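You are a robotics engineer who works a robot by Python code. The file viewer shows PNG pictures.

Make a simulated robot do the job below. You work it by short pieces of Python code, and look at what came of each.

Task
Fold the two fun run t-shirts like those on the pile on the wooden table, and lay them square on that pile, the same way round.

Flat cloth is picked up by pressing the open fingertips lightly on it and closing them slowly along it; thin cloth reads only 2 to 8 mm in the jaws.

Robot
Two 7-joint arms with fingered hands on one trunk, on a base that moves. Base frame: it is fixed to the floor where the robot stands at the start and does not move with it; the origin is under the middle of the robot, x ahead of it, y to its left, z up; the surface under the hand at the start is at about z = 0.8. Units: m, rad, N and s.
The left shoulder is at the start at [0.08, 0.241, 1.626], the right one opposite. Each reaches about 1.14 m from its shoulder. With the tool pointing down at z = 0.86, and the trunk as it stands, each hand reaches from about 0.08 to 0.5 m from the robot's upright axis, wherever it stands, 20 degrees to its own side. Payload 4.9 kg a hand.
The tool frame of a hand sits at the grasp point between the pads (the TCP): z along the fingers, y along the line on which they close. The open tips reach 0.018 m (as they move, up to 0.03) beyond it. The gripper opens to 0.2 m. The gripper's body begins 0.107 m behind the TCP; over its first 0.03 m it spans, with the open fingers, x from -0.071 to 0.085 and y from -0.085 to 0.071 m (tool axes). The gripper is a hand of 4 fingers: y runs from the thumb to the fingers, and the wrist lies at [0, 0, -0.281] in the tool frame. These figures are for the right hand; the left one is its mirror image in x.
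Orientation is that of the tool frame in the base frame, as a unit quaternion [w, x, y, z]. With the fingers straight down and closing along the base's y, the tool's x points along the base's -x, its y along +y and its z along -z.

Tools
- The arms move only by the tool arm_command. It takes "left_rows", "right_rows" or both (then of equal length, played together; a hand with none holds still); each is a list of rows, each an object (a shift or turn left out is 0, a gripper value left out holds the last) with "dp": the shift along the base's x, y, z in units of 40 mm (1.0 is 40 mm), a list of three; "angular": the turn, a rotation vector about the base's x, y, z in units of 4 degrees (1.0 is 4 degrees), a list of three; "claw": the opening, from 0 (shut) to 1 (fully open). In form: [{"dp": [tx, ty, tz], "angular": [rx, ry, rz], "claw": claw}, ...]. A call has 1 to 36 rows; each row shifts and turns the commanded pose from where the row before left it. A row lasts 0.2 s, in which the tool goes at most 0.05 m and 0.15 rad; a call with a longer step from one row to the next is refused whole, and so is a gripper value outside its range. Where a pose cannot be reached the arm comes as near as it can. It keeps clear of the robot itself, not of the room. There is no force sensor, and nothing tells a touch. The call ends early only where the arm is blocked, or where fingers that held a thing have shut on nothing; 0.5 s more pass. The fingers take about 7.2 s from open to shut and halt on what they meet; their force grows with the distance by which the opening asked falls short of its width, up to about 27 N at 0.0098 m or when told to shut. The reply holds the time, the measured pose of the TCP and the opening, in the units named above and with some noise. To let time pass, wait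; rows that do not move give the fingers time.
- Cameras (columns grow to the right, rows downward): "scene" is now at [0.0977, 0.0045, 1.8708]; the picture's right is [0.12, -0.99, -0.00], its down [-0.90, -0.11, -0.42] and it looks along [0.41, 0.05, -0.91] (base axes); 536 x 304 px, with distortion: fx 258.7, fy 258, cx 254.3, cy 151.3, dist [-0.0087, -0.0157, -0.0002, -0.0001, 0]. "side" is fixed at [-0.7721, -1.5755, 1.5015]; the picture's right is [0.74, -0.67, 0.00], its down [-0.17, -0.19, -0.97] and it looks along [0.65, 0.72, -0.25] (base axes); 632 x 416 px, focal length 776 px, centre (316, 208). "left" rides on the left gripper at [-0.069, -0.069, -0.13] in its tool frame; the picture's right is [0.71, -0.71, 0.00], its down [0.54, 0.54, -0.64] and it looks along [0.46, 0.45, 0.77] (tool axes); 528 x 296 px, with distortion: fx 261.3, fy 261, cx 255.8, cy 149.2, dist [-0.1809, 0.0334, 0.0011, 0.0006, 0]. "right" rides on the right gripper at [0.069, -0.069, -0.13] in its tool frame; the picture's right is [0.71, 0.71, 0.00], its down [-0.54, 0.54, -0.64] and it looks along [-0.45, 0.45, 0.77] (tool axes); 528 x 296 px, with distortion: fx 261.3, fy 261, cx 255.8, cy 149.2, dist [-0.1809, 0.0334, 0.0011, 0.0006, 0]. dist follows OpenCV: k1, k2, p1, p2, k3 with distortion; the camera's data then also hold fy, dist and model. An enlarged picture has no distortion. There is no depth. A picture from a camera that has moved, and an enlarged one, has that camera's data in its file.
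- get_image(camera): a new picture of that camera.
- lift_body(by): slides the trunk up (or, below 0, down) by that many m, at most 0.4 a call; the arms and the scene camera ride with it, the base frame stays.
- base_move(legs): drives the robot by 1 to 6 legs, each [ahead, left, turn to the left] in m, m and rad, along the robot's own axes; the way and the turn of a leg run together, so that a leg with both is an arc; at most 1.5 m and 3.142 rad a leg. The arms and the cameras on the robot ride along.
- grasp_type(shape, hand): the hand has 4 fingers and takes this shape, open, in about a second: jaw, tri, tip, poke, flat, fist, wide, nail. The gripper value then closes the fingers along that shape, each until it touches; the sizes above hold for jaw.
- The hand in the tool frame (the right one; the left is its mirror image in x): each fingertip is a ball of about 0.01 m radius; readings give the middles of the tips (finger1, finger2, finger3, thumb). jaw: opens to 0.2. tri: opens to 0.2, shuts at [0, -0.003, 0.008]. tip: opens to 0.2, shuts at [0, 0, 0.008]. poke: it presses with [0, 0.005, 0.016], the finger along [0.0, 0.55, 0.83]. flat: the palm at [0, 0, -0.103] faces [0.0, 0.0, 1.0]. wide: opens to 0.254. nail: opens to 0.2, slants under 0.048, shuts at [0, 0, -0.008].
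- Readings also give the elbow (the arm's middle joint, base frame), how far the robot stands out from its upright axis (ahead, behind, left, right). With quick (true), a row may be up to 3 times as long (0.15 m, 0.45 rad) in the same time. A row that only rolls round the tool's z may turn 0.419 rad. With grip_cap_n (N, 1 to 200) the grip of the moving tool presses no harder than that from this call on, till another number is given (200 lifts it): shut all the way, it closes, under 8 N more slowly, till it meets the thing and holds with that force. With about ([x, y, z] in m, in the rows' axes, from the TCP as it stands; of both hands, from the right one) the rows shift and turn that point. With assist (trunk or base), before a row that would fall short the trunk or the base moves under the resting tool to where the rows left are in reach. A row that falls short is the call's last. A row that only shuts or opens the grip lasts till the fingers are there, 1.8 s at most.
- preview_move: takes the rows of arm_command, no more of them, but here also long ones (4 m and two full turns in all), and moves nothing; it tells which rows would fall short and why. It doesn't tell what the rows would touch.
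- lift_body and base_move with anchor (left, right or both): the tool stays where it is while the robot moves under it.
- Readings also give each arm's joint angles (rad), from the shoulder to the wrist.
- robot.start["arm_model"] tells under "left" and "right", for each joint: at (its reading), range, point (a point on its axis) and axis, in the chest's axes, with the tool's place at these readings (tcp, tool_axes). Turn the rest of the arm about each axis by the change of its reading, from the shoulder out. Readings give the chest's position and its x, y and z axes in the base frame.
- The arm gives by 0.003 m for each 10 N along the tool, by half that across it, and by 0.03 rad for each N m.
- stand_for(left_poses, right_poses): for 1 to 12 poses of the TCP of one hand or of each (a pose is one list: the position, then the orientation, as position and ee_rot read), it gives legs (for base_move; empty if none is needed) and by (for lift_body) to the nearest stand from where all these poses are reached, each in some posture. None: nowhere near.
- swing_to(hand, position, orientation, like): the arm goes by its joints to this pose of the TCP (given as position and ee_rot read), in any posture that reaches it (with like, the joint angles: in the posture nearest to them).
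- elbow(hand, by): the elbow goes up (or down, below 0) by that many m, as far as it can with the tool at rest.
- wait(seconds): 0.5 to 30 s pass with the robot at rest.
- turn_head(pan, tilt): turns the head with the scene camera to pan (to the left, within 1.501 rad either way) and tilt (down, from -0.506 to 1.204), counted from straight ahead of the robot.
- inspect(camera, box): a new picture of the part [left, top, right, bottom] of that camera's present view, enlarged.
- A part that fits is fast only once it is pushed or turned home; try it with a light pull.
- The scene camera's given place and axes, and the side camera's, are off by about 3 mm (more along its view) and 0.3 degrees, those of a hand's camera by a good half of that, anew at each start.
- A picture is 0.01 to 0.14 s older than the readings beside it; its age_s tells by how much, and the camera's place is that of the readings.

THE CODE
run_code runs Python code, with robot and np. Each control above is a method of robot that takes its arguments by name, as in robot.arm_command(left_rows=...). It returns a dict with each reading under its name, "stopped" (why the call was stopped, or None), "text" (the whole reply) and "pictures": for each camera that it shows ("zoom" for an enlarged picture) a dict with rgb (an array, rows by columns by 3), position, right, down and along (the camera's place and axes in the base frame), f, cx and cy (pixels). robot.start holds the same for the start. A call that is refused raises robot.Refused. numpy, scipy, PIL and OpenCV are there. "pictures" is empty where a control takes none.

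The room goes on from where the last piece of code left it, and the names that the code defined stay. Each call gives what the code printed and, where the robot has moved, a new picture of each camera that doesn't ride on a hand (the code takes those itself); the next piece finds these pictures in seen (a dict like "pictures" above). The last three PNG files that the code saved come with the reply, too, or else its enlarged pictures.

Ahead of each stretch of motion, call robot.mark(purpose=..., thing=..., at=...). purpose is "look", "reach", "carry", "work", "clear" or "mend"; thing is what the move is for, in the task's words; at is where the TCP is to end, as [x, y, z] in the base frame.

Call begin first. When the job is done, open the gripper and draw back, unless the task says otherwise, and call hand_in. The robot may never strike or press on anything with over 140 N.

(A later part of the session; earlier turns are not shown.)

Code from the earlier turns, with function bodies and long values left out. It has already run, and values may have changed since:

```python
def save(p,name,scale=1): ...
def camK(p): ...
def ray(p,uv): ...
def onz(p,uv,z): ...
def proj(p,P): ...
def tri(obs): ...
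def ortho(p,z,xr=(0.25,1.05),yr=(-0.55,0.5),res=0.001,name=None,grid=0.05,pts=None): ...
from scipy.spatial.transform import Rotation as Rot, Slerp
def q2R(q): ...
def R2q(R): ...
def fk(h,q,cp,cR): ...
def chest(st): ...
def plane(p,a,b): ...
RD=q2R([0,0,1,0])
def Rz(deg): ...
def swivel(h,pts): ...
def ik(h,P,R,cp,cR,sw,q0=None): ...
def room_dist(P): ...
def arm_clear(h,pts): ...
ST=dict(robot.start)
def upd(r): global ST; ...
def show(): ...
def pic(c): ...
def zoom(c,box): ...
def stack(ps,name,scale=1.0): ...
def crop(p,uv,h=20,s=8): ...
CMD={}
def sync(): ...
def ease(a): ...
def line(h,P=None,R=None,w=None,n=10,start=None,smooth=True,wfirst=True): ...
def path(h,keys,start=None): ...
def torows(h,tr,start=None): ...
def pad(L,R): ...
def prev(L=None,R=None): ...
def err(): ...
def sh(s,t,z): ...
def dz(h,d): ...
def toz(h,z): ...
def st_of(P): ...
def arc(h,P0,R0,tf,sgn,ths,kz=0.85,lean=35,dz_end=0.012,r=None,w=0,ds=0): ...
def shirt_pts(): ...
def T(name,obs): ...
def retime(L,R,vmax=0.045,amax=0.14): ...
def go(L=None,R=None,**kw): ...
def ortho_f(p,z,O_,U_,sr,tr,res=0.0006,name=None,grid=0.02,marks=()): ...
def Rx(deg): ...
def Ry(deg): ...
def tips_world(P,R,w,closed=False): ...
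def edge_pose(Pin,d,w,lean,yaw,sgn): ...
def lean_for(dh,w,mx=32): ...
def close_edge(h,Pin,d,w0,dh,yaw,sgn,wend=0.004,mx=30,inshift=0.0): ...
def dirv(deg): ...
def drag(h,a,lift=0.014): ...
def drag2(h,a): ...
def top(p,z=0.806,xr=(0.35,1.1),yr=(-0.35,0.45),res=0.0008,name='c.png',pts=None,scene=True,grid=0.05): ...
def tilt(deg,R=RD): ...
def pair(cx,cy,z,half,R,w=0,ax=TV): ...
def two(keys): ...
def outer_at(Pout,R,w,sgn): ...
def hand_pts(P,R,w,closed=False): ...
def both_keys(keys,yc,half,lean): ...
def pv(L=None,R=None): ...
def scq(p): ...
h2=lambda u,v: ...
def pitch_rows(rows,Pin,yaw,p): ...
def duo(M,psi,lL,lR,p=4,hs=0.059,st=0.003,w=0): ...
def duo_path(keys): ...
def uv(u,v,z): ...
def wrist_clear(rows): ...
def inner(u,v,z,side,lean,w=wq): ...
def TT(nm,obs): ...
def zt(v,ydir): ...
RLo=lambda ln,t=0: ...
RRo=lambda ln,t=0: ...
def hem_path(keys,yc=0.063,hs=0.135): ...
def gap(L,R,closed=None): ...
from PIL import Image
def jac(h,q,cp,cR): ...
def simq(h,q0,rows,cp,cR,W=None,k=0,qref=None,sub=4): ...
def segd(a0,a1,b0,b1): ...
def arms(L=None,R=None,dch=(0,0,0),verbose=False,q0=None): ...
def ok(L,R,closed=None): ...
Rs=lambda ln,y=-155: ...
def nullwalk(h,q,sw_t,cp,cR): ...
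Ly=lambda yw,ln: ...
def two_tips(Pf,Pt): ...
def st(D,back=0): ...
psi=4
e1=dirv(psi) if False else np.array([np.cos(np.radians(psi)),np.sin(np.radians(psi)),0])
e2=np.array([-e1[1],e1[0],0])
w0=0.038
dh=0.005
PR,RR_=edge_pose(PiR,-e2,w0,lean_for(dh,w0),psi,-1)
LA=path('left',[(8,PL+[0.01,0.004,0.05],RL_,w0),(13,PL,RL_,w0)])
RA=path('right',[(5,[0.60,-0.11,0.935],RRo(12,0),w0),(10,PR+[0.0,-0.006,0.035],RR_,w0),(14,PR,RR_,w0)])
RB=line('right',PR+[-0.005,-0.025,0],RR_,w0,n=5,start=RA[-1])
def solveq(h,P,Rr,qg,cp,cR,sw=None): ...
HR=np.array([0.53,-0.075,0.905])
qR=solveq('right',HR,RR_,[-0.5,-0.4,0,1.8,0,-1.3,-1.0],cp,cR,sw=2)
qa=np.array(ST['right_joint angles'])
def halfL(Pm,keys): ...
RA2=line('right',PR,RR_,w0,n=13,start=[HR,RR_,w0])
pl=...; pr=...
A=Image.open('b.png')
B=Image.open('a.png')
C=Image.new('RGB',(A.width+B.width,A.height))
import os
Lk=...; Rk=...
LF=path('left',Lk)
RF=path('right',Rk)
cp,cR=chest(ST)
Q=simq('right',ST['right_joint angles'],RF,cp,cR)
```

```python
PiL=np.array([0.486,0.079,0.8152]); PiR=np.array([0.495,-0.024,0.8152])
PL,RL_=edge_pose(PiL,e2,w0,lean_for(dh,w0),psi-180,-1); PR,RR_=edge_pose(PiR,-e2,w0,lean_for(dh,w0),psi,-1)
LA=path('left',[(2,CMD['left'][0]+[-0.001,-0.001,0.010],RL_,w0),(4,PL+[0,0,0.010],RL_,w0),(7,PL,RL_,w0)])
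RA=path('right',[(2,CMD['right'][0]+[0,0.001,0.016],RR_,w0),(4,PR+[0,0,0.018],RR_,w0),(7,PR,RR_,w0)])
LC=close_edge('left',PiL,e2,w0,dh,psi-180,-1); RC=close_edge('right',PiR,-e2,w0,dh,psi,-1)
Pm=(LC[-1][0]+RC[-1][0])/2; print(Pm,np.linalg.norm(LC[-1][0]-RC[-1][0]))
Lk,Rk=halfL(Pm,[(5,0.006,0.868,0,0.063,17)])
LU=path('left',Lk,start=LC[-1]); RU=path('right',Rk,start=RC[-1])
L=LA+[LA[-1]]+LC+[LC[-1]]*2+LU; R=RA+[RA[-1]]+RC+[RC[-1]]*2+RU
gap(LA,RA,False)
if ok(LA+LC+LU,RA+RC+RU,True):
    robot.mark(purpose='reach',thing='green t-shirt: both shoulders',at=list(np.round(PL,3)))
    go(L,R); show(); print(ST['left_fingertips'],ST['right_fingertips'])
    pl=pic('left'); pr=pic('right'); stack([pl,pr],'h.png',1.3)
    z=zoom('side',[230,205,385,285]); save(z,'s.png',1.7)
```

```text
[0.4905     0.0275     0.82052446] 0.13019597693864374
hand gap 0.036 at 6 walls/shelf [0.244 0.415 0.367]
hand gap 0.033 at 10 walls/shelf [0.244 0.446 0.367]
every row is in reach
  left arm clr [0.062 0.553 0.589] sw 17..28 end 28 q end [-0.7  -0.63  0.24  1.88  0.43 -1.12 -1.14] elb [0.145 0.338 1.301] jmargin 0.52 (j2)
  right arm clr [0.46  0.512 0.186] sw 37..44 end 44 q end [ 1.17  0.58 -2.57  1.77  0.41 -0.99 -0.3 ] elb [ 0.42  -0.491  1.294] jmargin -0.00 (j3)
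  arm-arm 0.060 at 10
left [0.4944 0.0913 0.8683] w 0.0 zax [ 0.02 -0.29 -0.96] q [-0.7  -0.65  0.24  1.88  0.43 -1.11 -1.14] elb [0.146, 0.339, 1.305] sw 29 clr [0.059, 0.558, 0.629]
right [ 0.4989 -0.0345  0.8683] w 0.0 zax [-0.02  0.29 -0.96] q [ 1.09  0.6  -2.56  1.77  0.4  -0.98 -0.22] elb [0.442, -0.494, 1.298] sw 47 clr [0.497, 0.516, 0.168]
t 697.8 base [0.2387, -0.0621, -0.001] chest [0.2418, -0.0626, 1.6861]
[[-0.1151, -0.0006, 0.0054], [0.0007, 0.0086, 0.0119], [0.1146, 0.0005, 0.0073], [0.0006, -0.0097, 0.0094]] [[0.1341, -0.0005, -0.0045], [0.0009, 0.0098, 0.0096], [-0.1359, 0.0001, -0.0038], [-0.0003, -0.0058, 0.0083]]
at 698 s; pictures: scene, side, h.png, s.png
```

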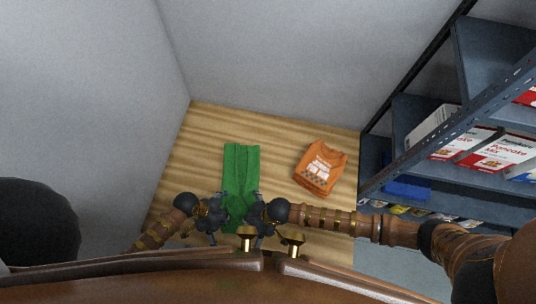

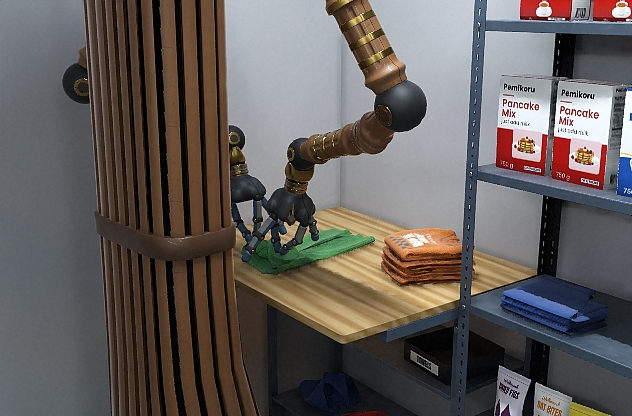

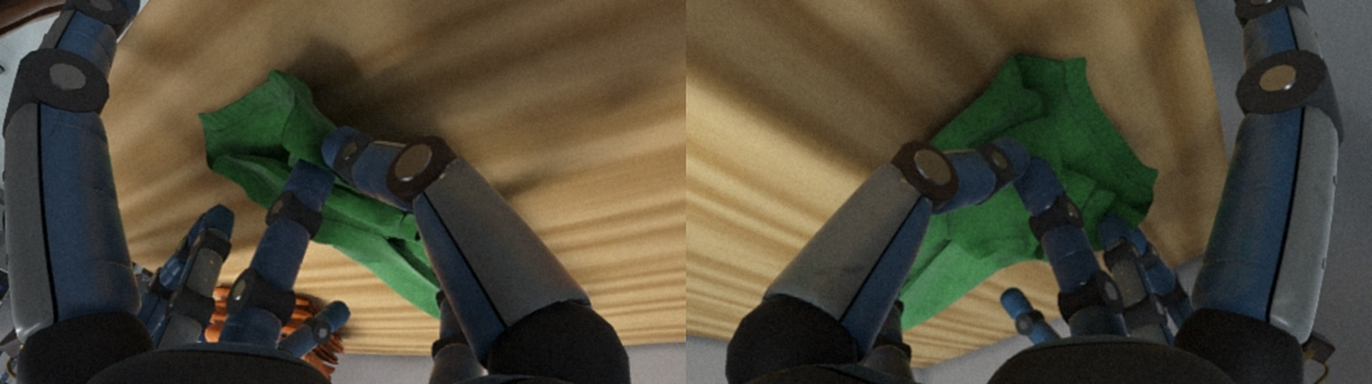

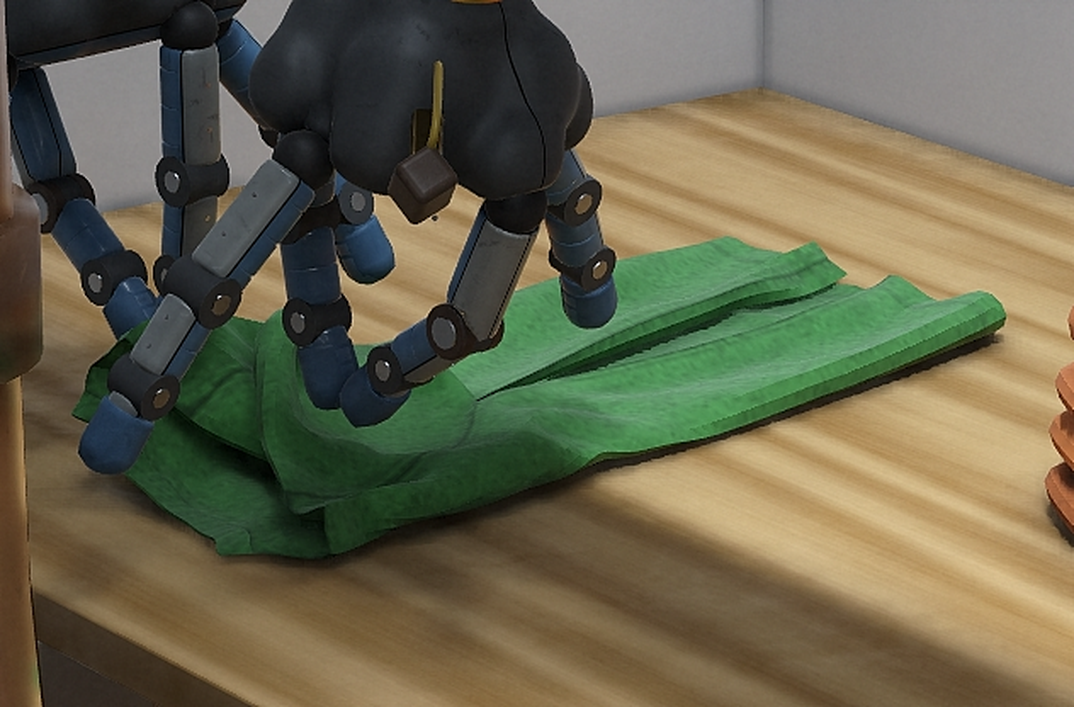

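```python
L=line('left',LC[-1][0]+[0.001,0,0.010],LC[-1][1],0,n=6)
R=line('right',[0.497,-0.045,0.862],RR_,w0,n=8)
if ok(L,R,None):
    robot.mark(purpose='mend',thing='green t-shirt: pinch the right shoulder again',at=[0.497,-0.04,0.822])
    go(L,R); show()
    pl=pic('left'); pr=pic('right'); stack([pl,pr],'h.png',1.3)
    z=zoom('side',[235,235,315,285]); save(z,'s.png',1.5)
    top(pr,0.812,xr=(0.42,0.62),yr=(-0.10,0.10),res=0.0003,name='a.png',scene=False,grid=0.01)
```

```text
hand gap 0.031 at 7 walls/shelf [0.246 0.419 0.382]
every row is in reach
  left arm clr [0.062 0.554 0.607] sw 22..27 end 22 q end [-0.7  -0.6   0.19  1.78  0.31 -1.09 -1.08] elb [0.156 0.326 1.292] jmargin 0.52 (j2)
  right arm clr [0.452 0.512 0.167] sw 40..47 end 40 q end [ 1.02  0.52 -2.49  1.73  0.34 -1.23 -0.2 ] elb [ 0.438 -0.454  1.283] jmargin 0.02 (j3)
  arm-arm 0.062 at 7
left [0.4863 0.0931 0.8312] w 0.0 zax [ 0.02 -0.21 -0.98] q [-0.7  -0.61  0.18  1.79  0.31 -1.09 -1.08] elb [0.155, 0.326, 1.296] sw 22 clr [0.071, 0.563, 0.611]
right [ 0.4967 -0.0447  0.8619] w 0.0381 zax [-0.01  0.09 -1.  ] q [ 1.02  0.52 -2.49  1.74  0.33 -1.24 -0.18] elb [0.442, -0.456, 1.282] sw 39 clr [0.45, 0.526, 0.171]
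t 700.2 base [0.2387, -0.0621, -0.001] chest [0.2416, -0.0624, 1.6862]
at 700 s; pictures: scene, side, h.png, s.png, a.png
```

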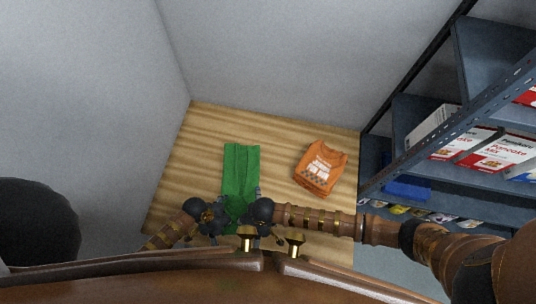

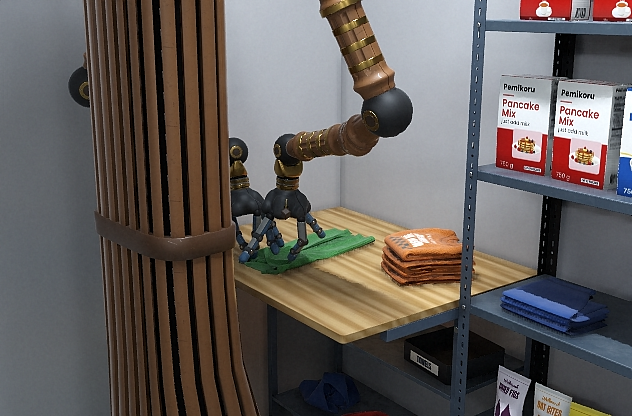

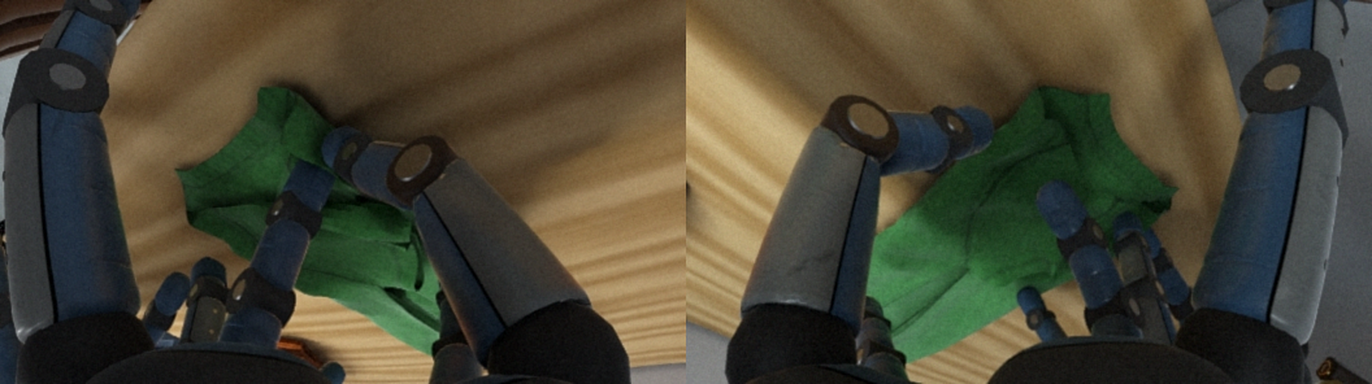

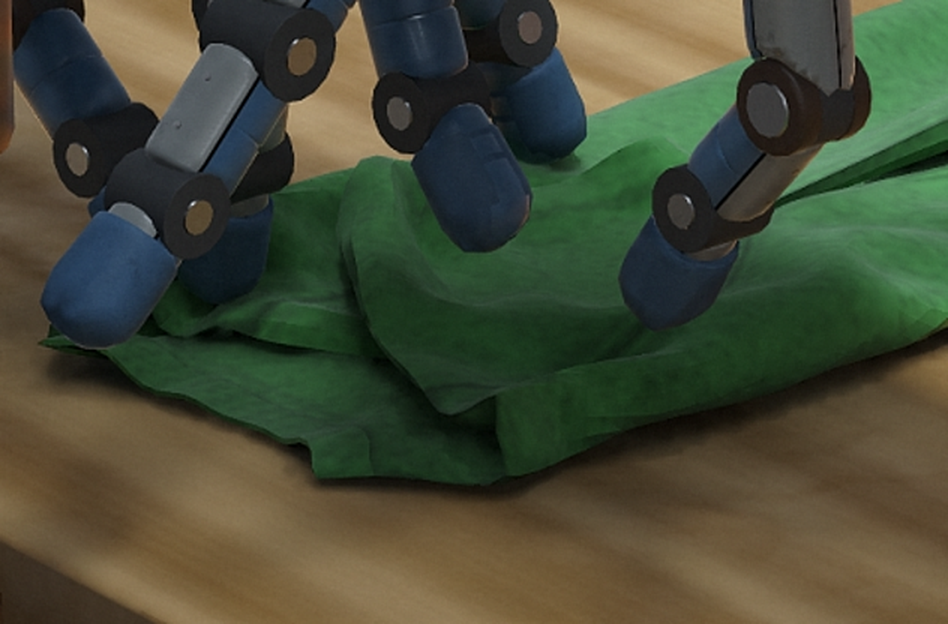

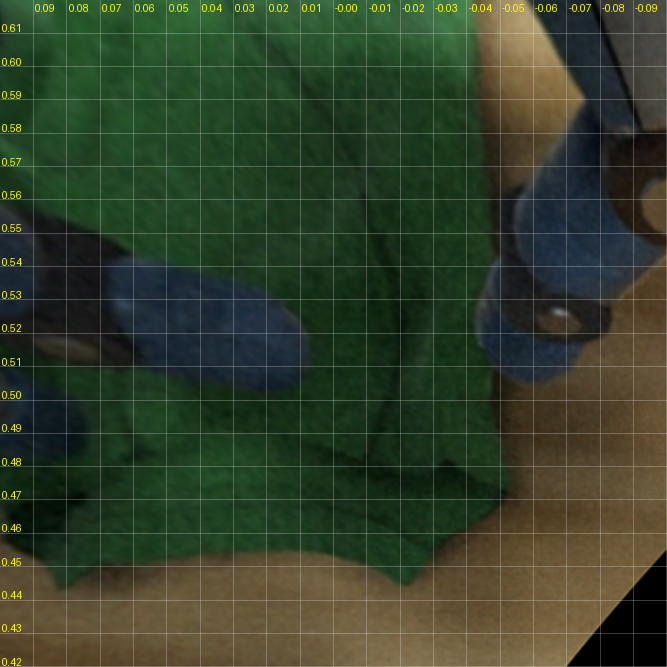

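```python
PiR=np.array([0.502,-0.015,0.8152]); dhR=0.0058; wR=0.038
PR,RR_=edge_pose(PiR,-e2,wR,lean_for(dhR,wR),psi,-1)
RA=path('right',[(3,PR+[0,0,0.018],RR_,wR),(6,PR,RR_,wR)])
RC=close_edge('right',PiR,-e2,wR,dhR,psi,-1)
L1=line('left',None,Rz(psi-180)*RD*Rx(-17),0,n=3)
RU=line('right',RC[-1][0]+[0.002,-0.003,0.035],Rz(psi)*RD*Rx(-17),0,n=5,start=RC[-1])
R=RA+[RA[-1]]+RC+[RC[-1]]*2
L=L1+[L1[-1]]*(len(R)-3)+line('left',L1[-1][0]+[0.004,0,0.025],None,0,n=5,start=L1[-1]); R=R+RU
if ok(L,R,None):
    go(L,R); show(); print(ST['left_fingertips'],ST['right_fingertips'])
    pl=pic('left'); pr=pic('right'); stack([pl,pr],'h.png',1.3)
    z=zoom('side',[230,205,385,285]); save(z,'s.png',1.7)
```

```text
hand gap 0.032 at 0 walls/shelf [0.244 0.413 0.383]
every row is in reach
  left arm clr [0.062 0.558 0.613] sw 23..29 end 28 q end [-0.71 -0.63  0.23  1.84  0.43 -1.09 -1.15] elb [0.147 0.338 1.301] jmargin 0.52 (j2)
  right arm clr [0.452 0.506 0.166] sw 40..48 end 48 q end [ 1.07  0.59 -2.53  1.72  0.42 -0.94 -0.25] elb [ 0.441 -0.484  1.297] jmargin 0.03 (j3)
  arm-arm 0.065 at 0
left [0.4904 0.0927 0.856 ] w 0.0 zax [ 0.02 -0.29 -0.96] q [-0.71 -0.64  0.23  1.85  0.44 -1.08 -1.15] elb [0.147, 0.339, 1.304] sw 29 clr [0.059, 0.562, 0.631]
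right [ 0.5045 -0.0311  0.8552] w 0.0 zax [-0.02  0.29 -0.96] q [ 1.08  0.59 -2.54  1.72  0.41 -0.95 -0.24] elb [0.443, -0.486, 1.294] sw 47 clr [0.493, 0.511, 0.167]
t 705.5 base [0.2387, -0.0621, -0.001] chest [0.2416, -0.0626, 1.6856]
[[-0.1151, -0.0006, 0.0054], [0.0007, 0.0086, 0.0119], [0.1146, 0.0005, 0.0073], [0.0006, -0.0097, 0.0094]] [[0.1224, -0.0009, 0.0044], [0.0, 0.008, 0.0114], [-0.1151, 0.0006, 0.0061], [0.0004, -0.0094, 0.0101]]
at 705 s; pictures: scene, side, h.png, s.png
```

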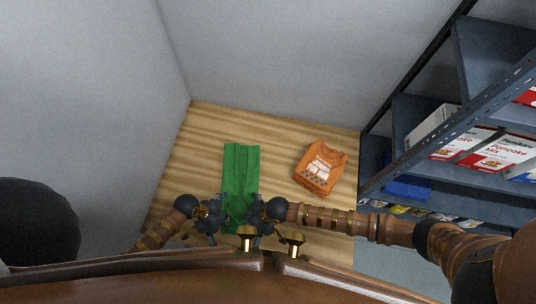

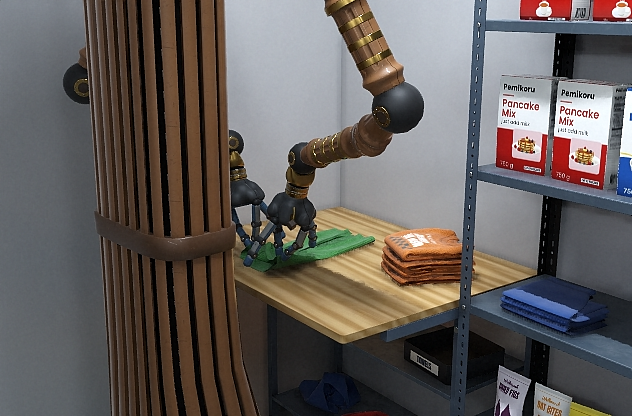

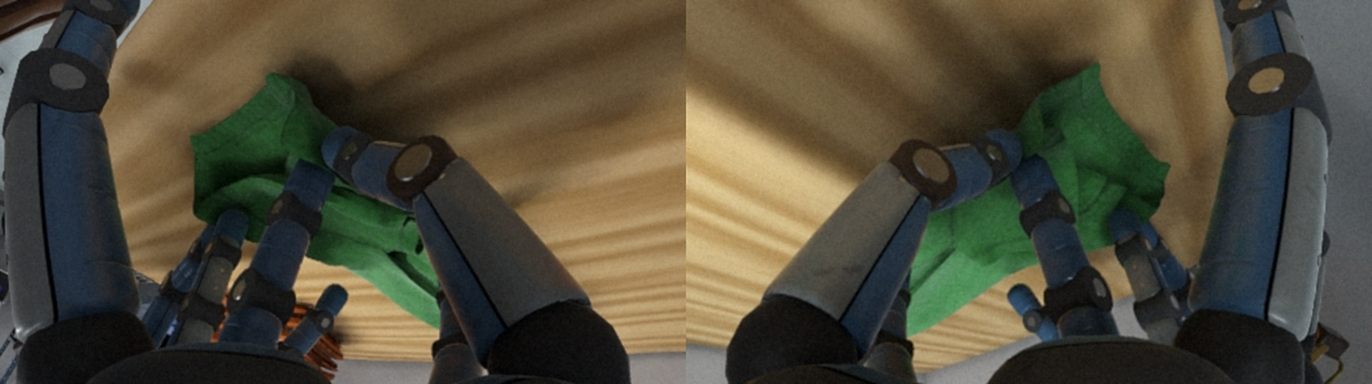

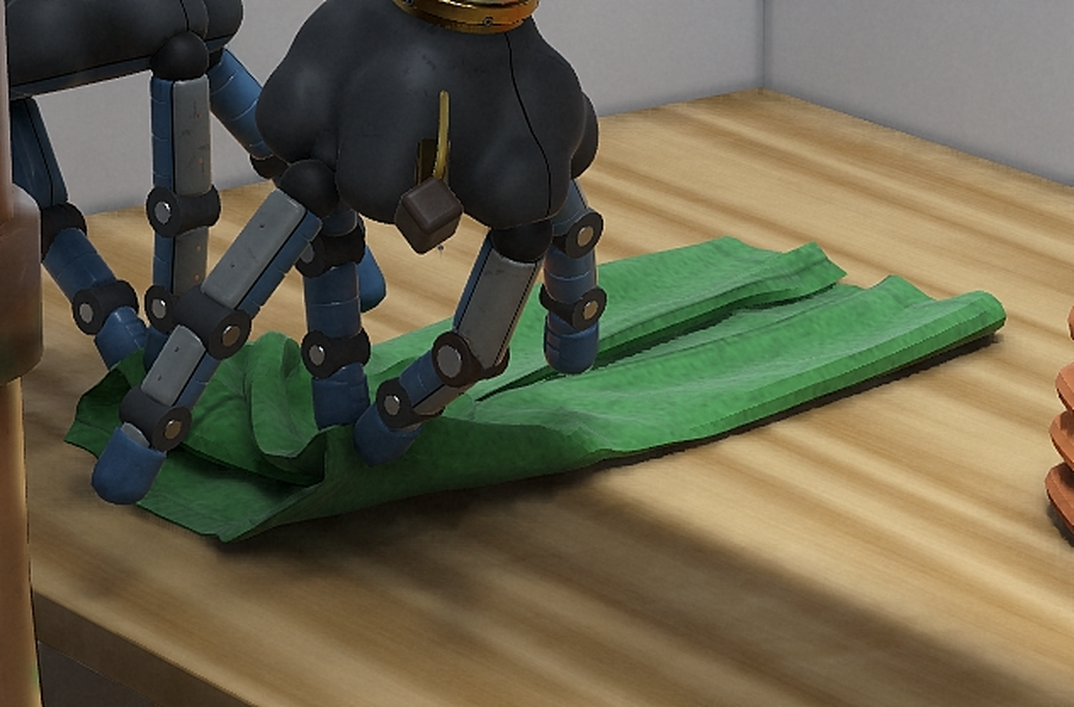

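```python
psi=5; e1=np.array([np.cos(np.radians(psi)),np.sin(np.radians(psi)),0]); e2=np.array([-e1[1],e1[0],0])
Pm=np.array([0.494,0.030,0])
def halfL(Pm,keys,st=0.003,w=0):
    Lk=[];Rk=[]
    for n,s,z,p,hs,ln in keys:
        M=np.array([Pm[0],Pm[1],0])+e1*s+[0,0,z]
        Lk.append((n,M+e2*hs+e1*st,Rz(psi)*Ry(p)*Rz(-180)*RD*Rx(-ln),w)); Rk.append((n,M-e2*hs-e1*st,Rz(psi)*Ry(p)*RD*Rx(-ln),w))
    return Lk,Rk
Lk,Rk=halfL(Pm,[(4,0.03,0.90,0,0.063,18),(8,0.085,0.943,0,0.064,19),(13,0.172,0.968,0,0.064,20),(18,0.252,0.938,5,0.065,20),(22,0.296,0.885,12,0.065,20)])
L=path('left',Lk); R=path('right',Rk)
if ok(L,R,True):
    robot.mark(purpose='work',thing='green t-shirt: fold it in half',at=list(np.round(L[-1][0],3)))
    go(L,R); show(); print(ST['left_fingertips'],ST['right_fingertips'])
    pl=pic('left'); pr=pic('right'); stack([pl,pr],'h.png',1.3)
    z=zoom('side',[260,190,400,280]); save(z,'s.png',1.7)
    top(zoom('scene',[185,120,295,245]),0.812,xr=(0.52,0.96),yr=(-0.1,0.22),res=0.0005,name='c.png',grid=0.02)
```

```text
hand gap 0.047 at 0 walls/shelf [0.183 0.165 0.355]
every row is in reach
  left arm clr [0.06  0.215 0.587] sw -16..29 end -16 q end [-0.59  0.24  0.89  1.23  0.12 -1.65 -1.71] elb [0.444 0.133 1.258] jmargin 0.34 (j6)
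  right arm clr [0.452 0.165 0.054] sw 48..62 end 62 q end [ 0.34  0.7  -1.61  1.01  1.24 -1.07 -0.95] elb [ 0.599 -0.358  1.344] jmargin 0.04 (j3)
  arm-arm 0.087 at 0
left [0.7856 0.1206 0.8855] w 0.0 zax [-0.17 -0.36 -0.92] q [-0.63  0.22  0.91  1.26  0.14 -1.66 -1.7 ] elb [0.438, 0.132, 1.255] sw -15 clr [0.132, 0.22, 0.591]
right [ 0.791  -0.0087  0.8849] w 0.0 zax [-0.22  0.33 -0.92] q [ 0.37  0.68 -1.61  1.06  1.2  -1.07 -0.93] elb [0.596, -0.367, 1.339] sw 61 clr [0.451, 0.171, 0.071]
t 710.5 base [0.2387, -0.0621, -0.001] chest [0.2456, -0.063, 1.6862]
[[-0.1151, -0.0006, 0.0054], [0.0007, 0.0086, 0.0119], [0.1146, 0.0005, 0.0073], [0.0006, -0.0097, 0.0094]] [[0.1145, 0.0, 0.0064], [0.0, 0.008, 0.0114], [-0.1151, 0.0006, 0.0061], [0.0004, -0.0094, 0.0101]]
at 711 s; pictures: scene, side, h.png, s.png, c.png
```

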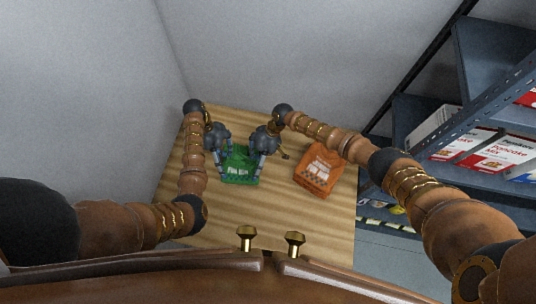

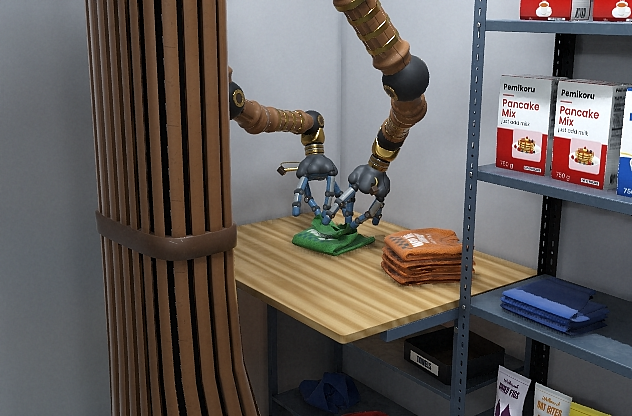

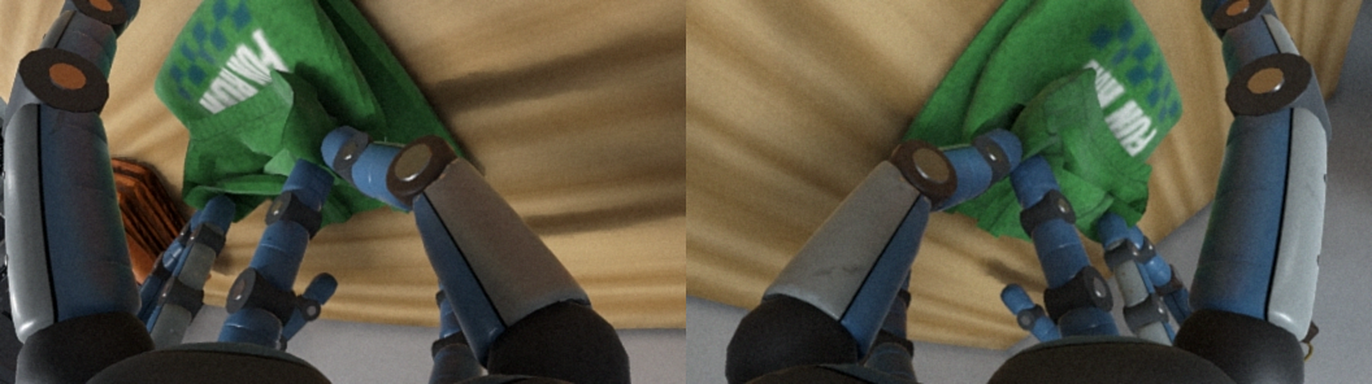

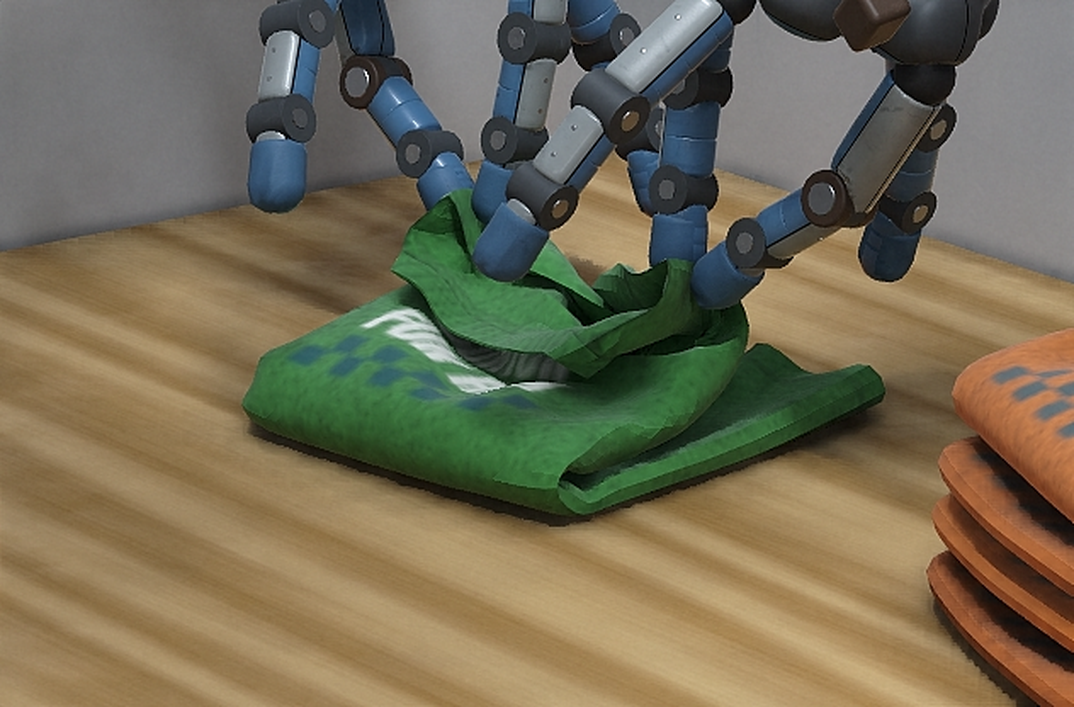

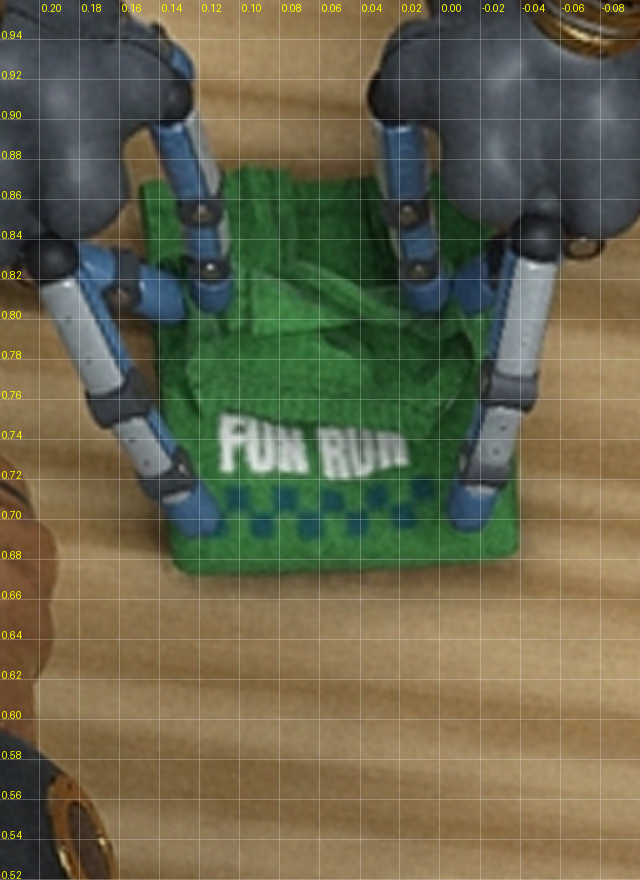

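```python
Lk,Rk=halfL(Pm,[(5,0.303,0.858,13,0.067,19)])
L=path('left',Lk); R=path('right',Rk)
L+=[[L[-1][0],L[-1][1],0.028]]*6; R+=[[R[-1][0],R[-1][1],0.028]]*6
Lk,Rk=halfL(Pm,[(4,0.305,0.90,8,0.072,17)],w=0.028)
L+=path('left',Lk,start=L[-1]); R+=path('right',Rk,start=R[-1])
if ok(L,R,False):
    robot.mark(purpose='clear',thing='green t-shirt: let go of the shoulders',at=list(np.round(L[-1][0],3)))
    go(L,R); show()
    pl=pic('left'); pr=pic('right'); stack([pl,pr],'h.png',1.3)
    z=zoom('side',[280,200,390,270]); save(z,'s.png',1.7)
    sc=zoom('scene',[200,125,280,200]); top(sc,0.84,xr=(0.64,0.92),yr=(-0.08,0.20),res=0.0004,name='c.png',grid=0.02)
```

```text
hand gap 0.042 at 5 walls/shelf [0.18  0.12  0.376]
every row is in reach
  left arm clr [0.134 0.203 0.573] sw -20..-12 end -12 q end [-0.66  0.19  0.9   1.34  0.13 -1.63 -1.67] elb [0.426 0.137 1.252] jmargin 0.36 (j6)
  right arm clr [0.446 0.154 0.059] sw 62..63 end 62 q end [ 0.4   0.71 -1.66  1.14  1.12 -1.08 -0.84] elb [ 0.601 -0.377  1.346] jmargin 0.82 (j4)
  arm-arm 0.105 at 4
left [0.795  0.1283 0.8999] w 0.0285 zax [-0.11 -0.3  -0.95] q [-0.66  0.18  0.88  1.36  0.14 -1.64 -1.66] elb [0.422, 0.139, 1.25] sw -11 clr [0.14, 0.225, 0.597]
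right [ 0.8014 -0.0153  0.8997] w 0.0272 zax [-0.16  0.28 -0.95] q [ 0.41  0.71 -1.67  1.16  1.1  -1.08 -0.82] elb [0.6, -0.383, 1.344] sw 62 clr [0.444, 0.179, 0.057]
t 714.8 base [0.2387, -0.0621, -0.001] chest [0.2463, -0.0626, 1.6853]
at 715 s; pictures: scene, side, h.png, s.png, c.png
```

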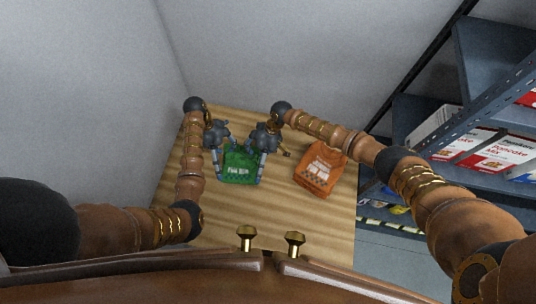

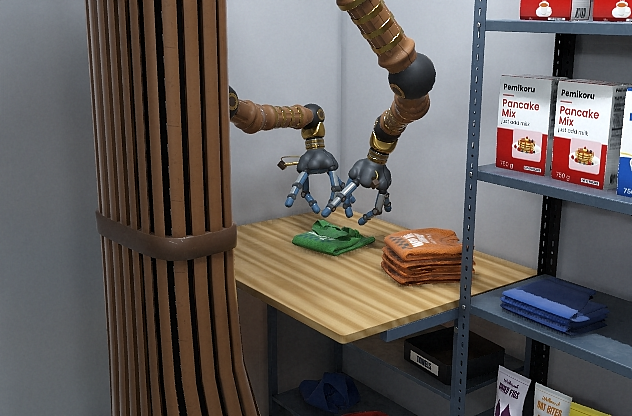

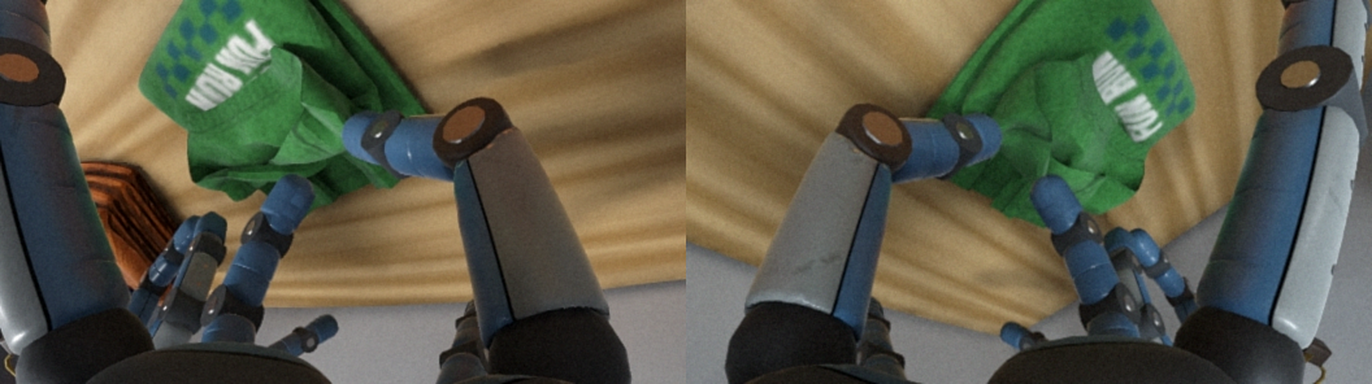

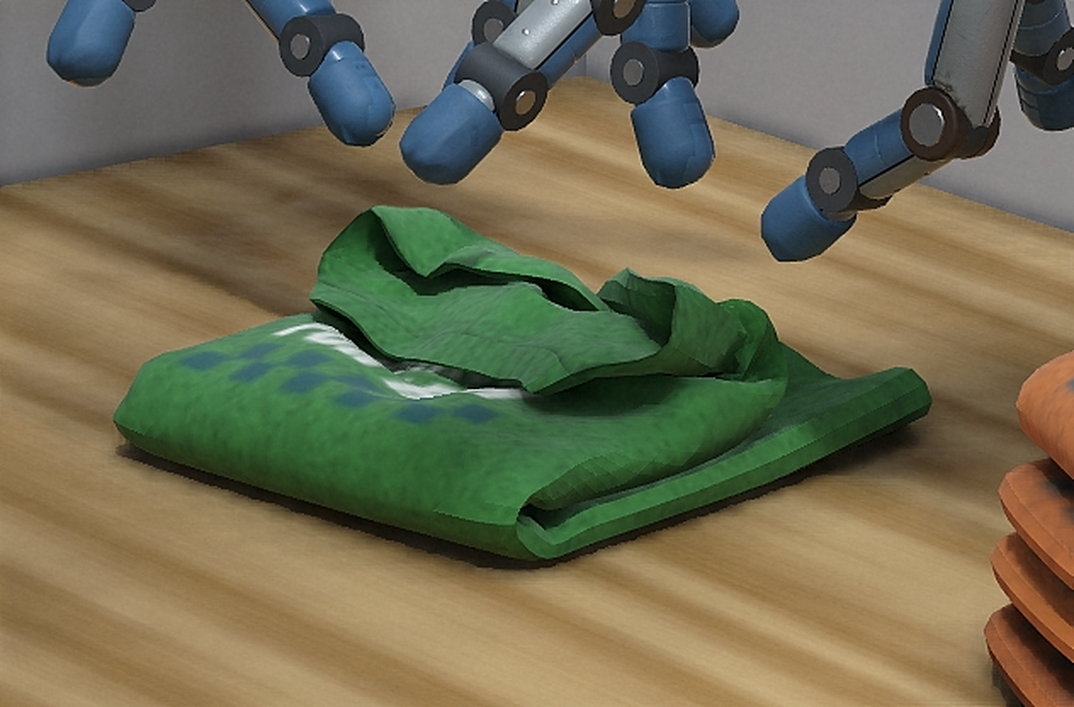

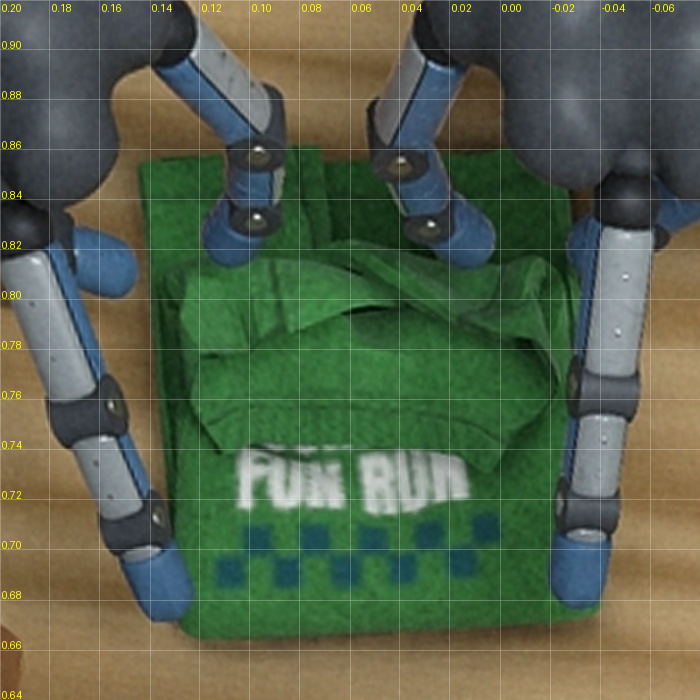

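```python
cp,cR=chest(ST)
for s in(40,20,5,0):
    q=nullwalk('right',ST['right_joint angles'],s,cp,cR); print(s,q.round(2),fk('right',q,cp,cR)[0][3].round(3))
Pz=np.array([0.676,0.0465,0])   # middle of the fold edge
Lk,Rk=halfL(Pz,[(4,0.055,0.895,2,0.064,15),(7,0.036,0.866,0,0.061,14),(9,0.038,0.853,0,0.061,14),(13,0.09,0.855,0,0.061,14),(17,0.15,0.856,0,0.061,14),(20,0.19,0.850,0,0.062,14),(22,0.212,0.848,0,0.062,14),(26,0.208,0.90,0,0.068,14)],st=0.0,w=0.02)
L=path('left',Lk); R=path('right',Rk)
gap(L,R,False); print(arms(L,R,q0={'right':q})); print(wrist_clear(L),wrist_clear(R))
```

```text
40 [ 0.39  0.51 -1.33  1.16  0.84 -1.26 -0.95] [ 0.545 -0.351  1.301]
20 [ 0.18  0.35 -0.84  1.16  0.59 -1.39 -1.11] [ 0.5   -0.304  1.275]
5 [-0.19  0.27 -0.27  1.16  0.4  -1.46 -1.24] [ 0.474 -0.261  1.266]
0 [-0.37  0.27 -0.02  1.16  0.33 -1.48 -1.29] [ 0.466 -0.244  1.265]
hand gap 0.024 at 15 walls/shelf [0.176 0.031 0.375]
  left arm clr [0.146 0.169 0.554] sw -24..12 end -19 q end [-0.57  0.32  0.87  1.22 -0.   -1.47 -1.75] elb [0.477 0.116 1.269] jmargin 0.38 (j6)
  right arm clr [0.412 0.124 0.229] sw 0..1 end 1 q end [-0.36  0.43 -0.04  0.93  0.26 -1.3  -1.32] elb [ 0.529 -0.221  1.297] jmargin 0.53 (j6)
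  arm-arm 0.070 at 15
True
[0.146, 0.169, 0.606] [0.412, 0.124, 0.347]
at 715 s; pictures: none, as the robot has not moved
```

```python
robot.mark(purpose='work',thing='green t-shirt: stroke the collar forward',at=list(np.round(L[21][0],3)))
upd(robot.elbow(hand='right',by=-0.085)); sync(); CMD['left'][2]=0.028; CMD['right'][2]=0.028; show()
L=path('left',Lk); R=path('right',Rk)
if ok(L,R,False):
    go(L[:14],R[:14]) if False else go(L,R); show()
    pl=pic('left'); pr=pic('right'); stack([pl,pr],'h.png',1.3)
    z=zoom('side',[280,200,390,270]); save(z,'s.png',1.7)
    sc=zoom('scene',[200,125,280,200]); top(sc,0.83,xr=(0.64,0.94),yr=(-0.08,0.20),res=0.0004,name='c.png',grid=0.02)
```

```text
left [0.7942 0.1285 0.9   ] w 0.0285 zax [-0.11 -0.3  -0.95] q [-0.66  0.18  0.88  1.36  0.14 -1.64 -1.66] elb [0.422, 0.139, 1.25] sw -11 clr [0.141, 0.225, 0.597]
right [ 0.8006 -0.0149  0.8997] w 0.0272 zax [-0.16  0.28 -0.95] q [ 0.13  0.34 -0.76  1.16  0.56 -1.4  -1.13] elb [0.496, -0.299, 1.274] sw 18 clr [0.445, 0.179, 0.188]
t 716.9 base [0.2387, -0.0621, -0.001] chest [0.2455, -0.0623, 1.686]
hand gap 0.024 at 15 walls/shelf [0.176 0.031 0.375]
every row is in reach
  left arm clr [0.146 0.169 0.554] sw -24..12 end -19 q end [-0.57  0.32  0.87  1.21 -0.01 -1.47 -1.75] elb [0.477 0.116 1.27 ] jmargin 0.38 (j6)
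  right arm clr [0.412 0.124 0.163] sw 4..31 end 26 q end [ 0.02  0.51 -0.77  0.93  0.59 -1.21 -1.13] elb [ 0.563 -0.278  1.311] jmargin 0.58 (j4)
  arm-arm 0.070 at 15
left [0.8776 0.1332 0.9002] w 0.0192 zax [ 0.02 -0.24 -0.97] q [-0.59  0.3   0.88  1.24  0.01 -1.48 -1.75] elb [0.47, 0.115, 1.267] sw -19 clr [0.149, 0.18, 0.564]
right [ 0.8896 -0.003   0.8999] w 0.0198 zax [-0.02  0.24 -0.97] q [ 0.04  0.5  -0.79  0.96  0.58 -1.22 -1.11] elb [0.558, -0.284, 1.306] sw 26 clr [0.418, 0.131, 0.162]
t 722.5 base [0.2387, -0.0621, -0.001] chest [0.2466, -0.0625, 1.6857]
at 723 s; pictures: scene, side, h.png, s.png, c.png
```

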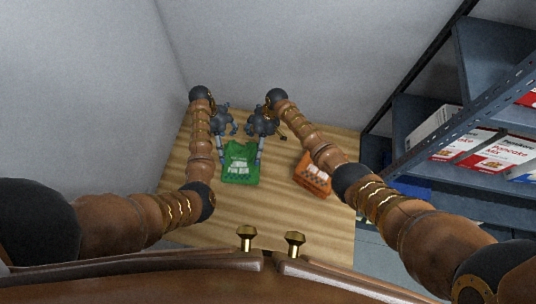

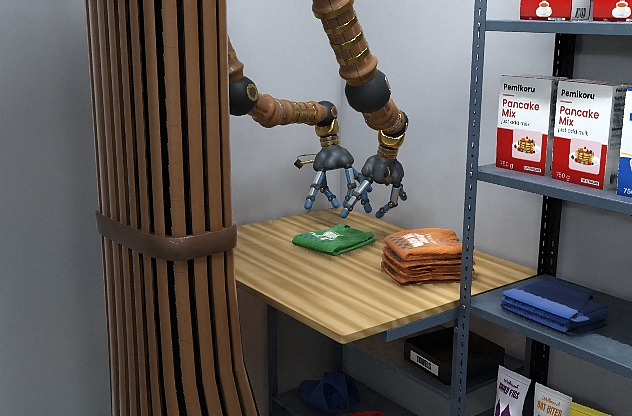

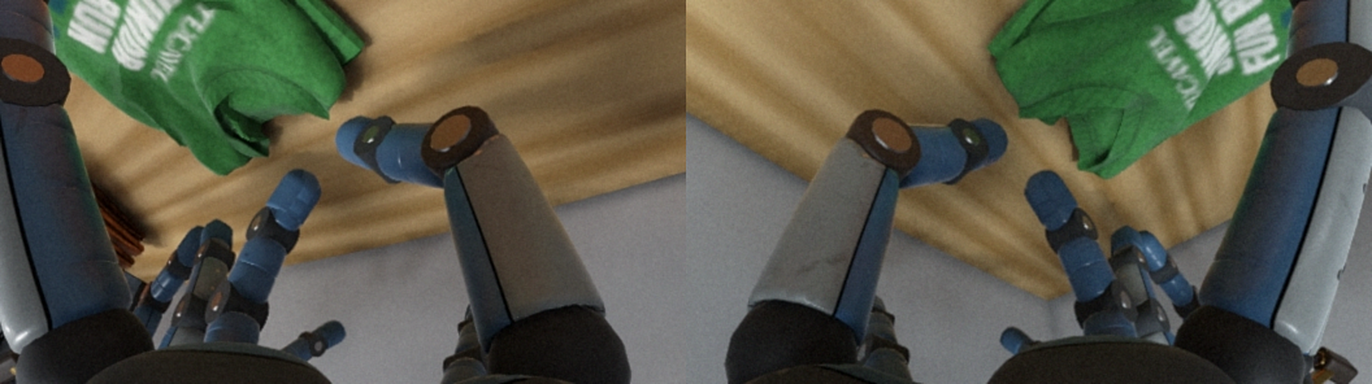

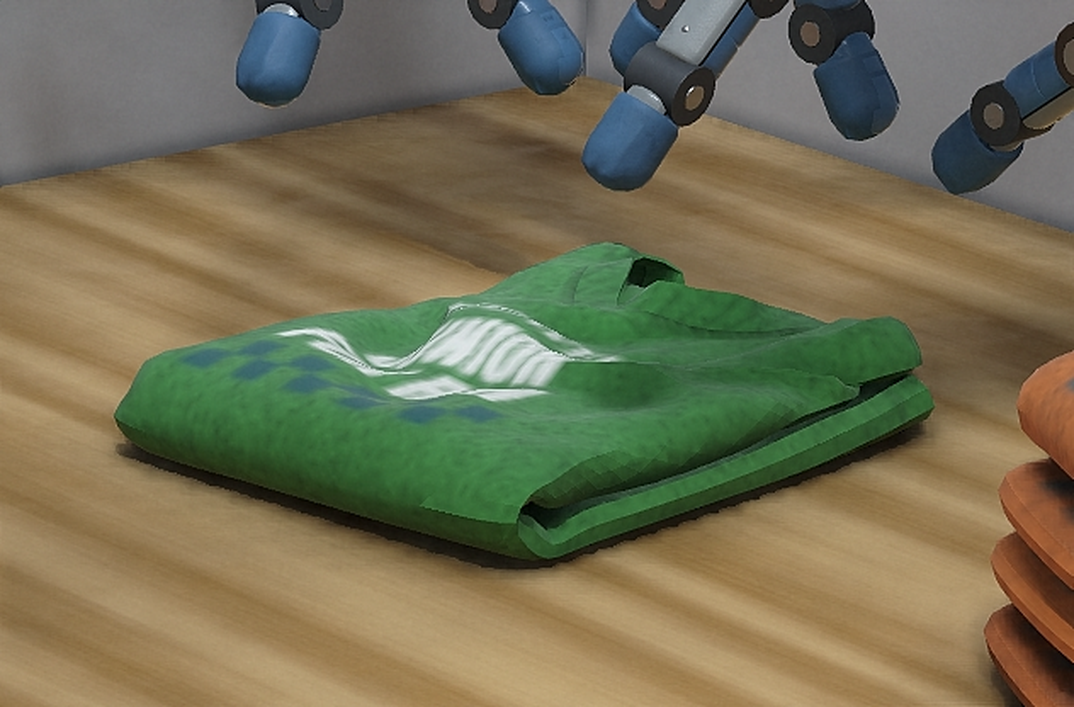

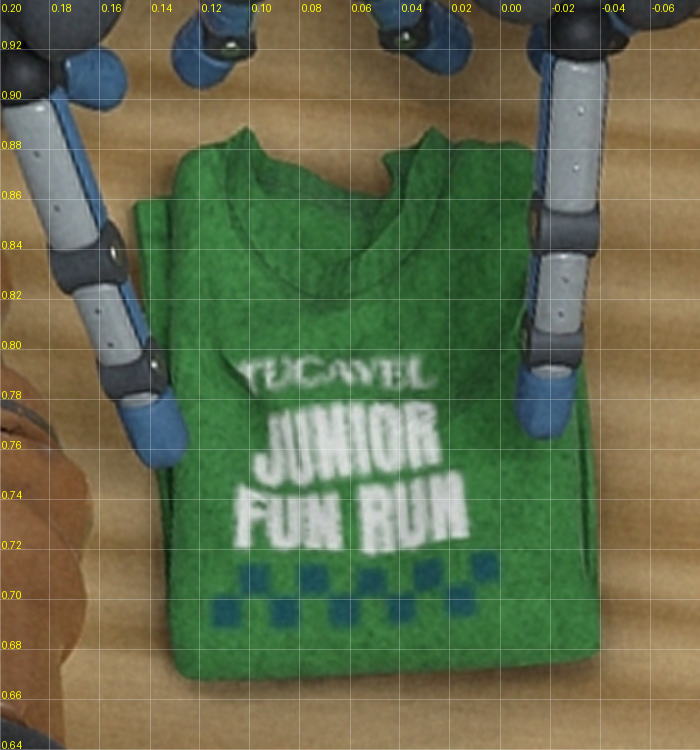

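```python
a=top(pr,0.812,xr=(0.76,0.92),yr=(-0.06,0.10),res=0.00028,name='a.png',scene=False,grid=0.01)
b=top(pl,0.812,xr=(0.76,0.92),yr=(0.02,0.18),res=0.00028,name='b.png',scene=False,grid=0.01)
A=Image.open('b.png');B=Image.open('a.png'); C=Image.new('RGB',(A.width+B.width,A.height)); C.paste(A,(0,0)); C.paste(B,(A.width,0)); C.save('a.png'); os.remove('b.png')
zp=zoom('side',[370,205,480,290]); 
im=Image.fromarray(zp['rgb']).resize((1011,665),Image.LANCZOS)
from PIL import ImageDraw
dr=ImageDraw.Draw(im)
for zz,c in((0.80,'blue'),(0.857,'cyan'),(0.885,'yellow')):
    q=proj(zp,np.array([uv(0.737,0.0685+0.0875,zz),uv(0.737,0.0685-0.0875,zz),uv(0.952,0.0685-0.0875,zz),uv(0.952,0.0685+0.0875,zz),uv(0.737,0.0685+0.0875,zz)]))*1.6
    dr.line([tuple(x) for x in q],fill=c,width=1)
im.save('s.png')
def duo2(M,psi,lL,lR,p=4,hs=0.059,st=0.0,w=0):
    Q=Rz(psi); M=np.array(M,float)
    return (M+Q.apply([st,hs,0]),Q*Ry(p)*Rz(-180)*RD*Rx(-lL),w),(M+Q.apply([-st,-hs,0]),Q*Ry(p)*RD*Rx(-lR),w)
M0=np.array([0.839,0.0605,0.826])
keys=[(3,duo2(M0,5,28,28,3,0.052)),(8,duo2(M0+[-0.03,0,0.10],5,28,26,3,0.054)),(14,duo2([0.76,0.04,1.04],2,28,22,3,0.056)),(19,duo2([0.73,-0.08,1.105],-10,28,18,3,0.058)),(25,duo2(uv(0.772,.0705,1.10),-26,28,14,4)),
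      (28,duo2(uv(0.802,.0705,1.041),-26,28,12,4)),(31,duo2(uv(0.855,.0705,1.006),-26,28,9,4)),(34,duo2(uv(0.886,.0705,0.96),-26,30,6,4)),(36,duo2(uv(0.896,.0705,0.928),-26,30,5,4))]
L,R=duo_path(keys)
gap(L[2:],R[2:],True); print(wrist_clear(L),wrist_clear(R))
for dzc in(-0.06,):
    cp,cR=chest(ST); q0={}
    for h in('left','right'):
        c=CMD[h]; q0[h]=simq(h,ST[h+'_joint angles'],line(h,c[0]+[0,0,-dzc],n=4),cp,cR)[-1]
    print(arms(L,R,dch=(0,0,dzc),q0=q0))
    q0['right']=nullwalk('right',q0['right'],3,cp+[0,0,dzc],cR); print(arms(L,R,dch=(0,0,dzc),q0=q0))
```

```text
hand gap 0.040 at 33 walls/shelf [0.179 0.075 0.03 ]
[0.11, 0.076, 0.292] [0.43, 0.132, 0.023]
  left arm clr [0.11  0.076 0.292] sw -25..-2 end -25 q end [-0.7   0.71  0.57  0.68  0.14 -1.47 -1.75] elb [ 0.577 -0.01   1.31 ] jmargin -0.11 (j6)
  right arm clr [0.43  0.132 0.023] sw -2..23 end 4 q end [ 0.61  0.13 -0.45  1.6   0.17 -1.76 -1.26] elb [ 0.409 -0.343  1.188] jmargin -0.16 (j6)
  arm-arm 0.081 at 35
False
  left arm clr [0.11  0.076 0.292] sw -25..-2 end -25 q end [-0.7   0.71  0.57  0.68  0.14 -1.47 -1.75] elb [ 0.577 -0.01   1.31 ] jmargin -0.11 (j6)
  right arm clr [0.43  0.132 0.023] sw -2..3 end -2 q end [ 0.01  0.13  0.24  1.6   0.07 -1.77 -1.34] elb [ 0.415 -0.312  1.188] jmargin -0.14 (j6)
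  arm-arm 0.081 at 35
False
at 723 s; pictures: a.png, s.png
```

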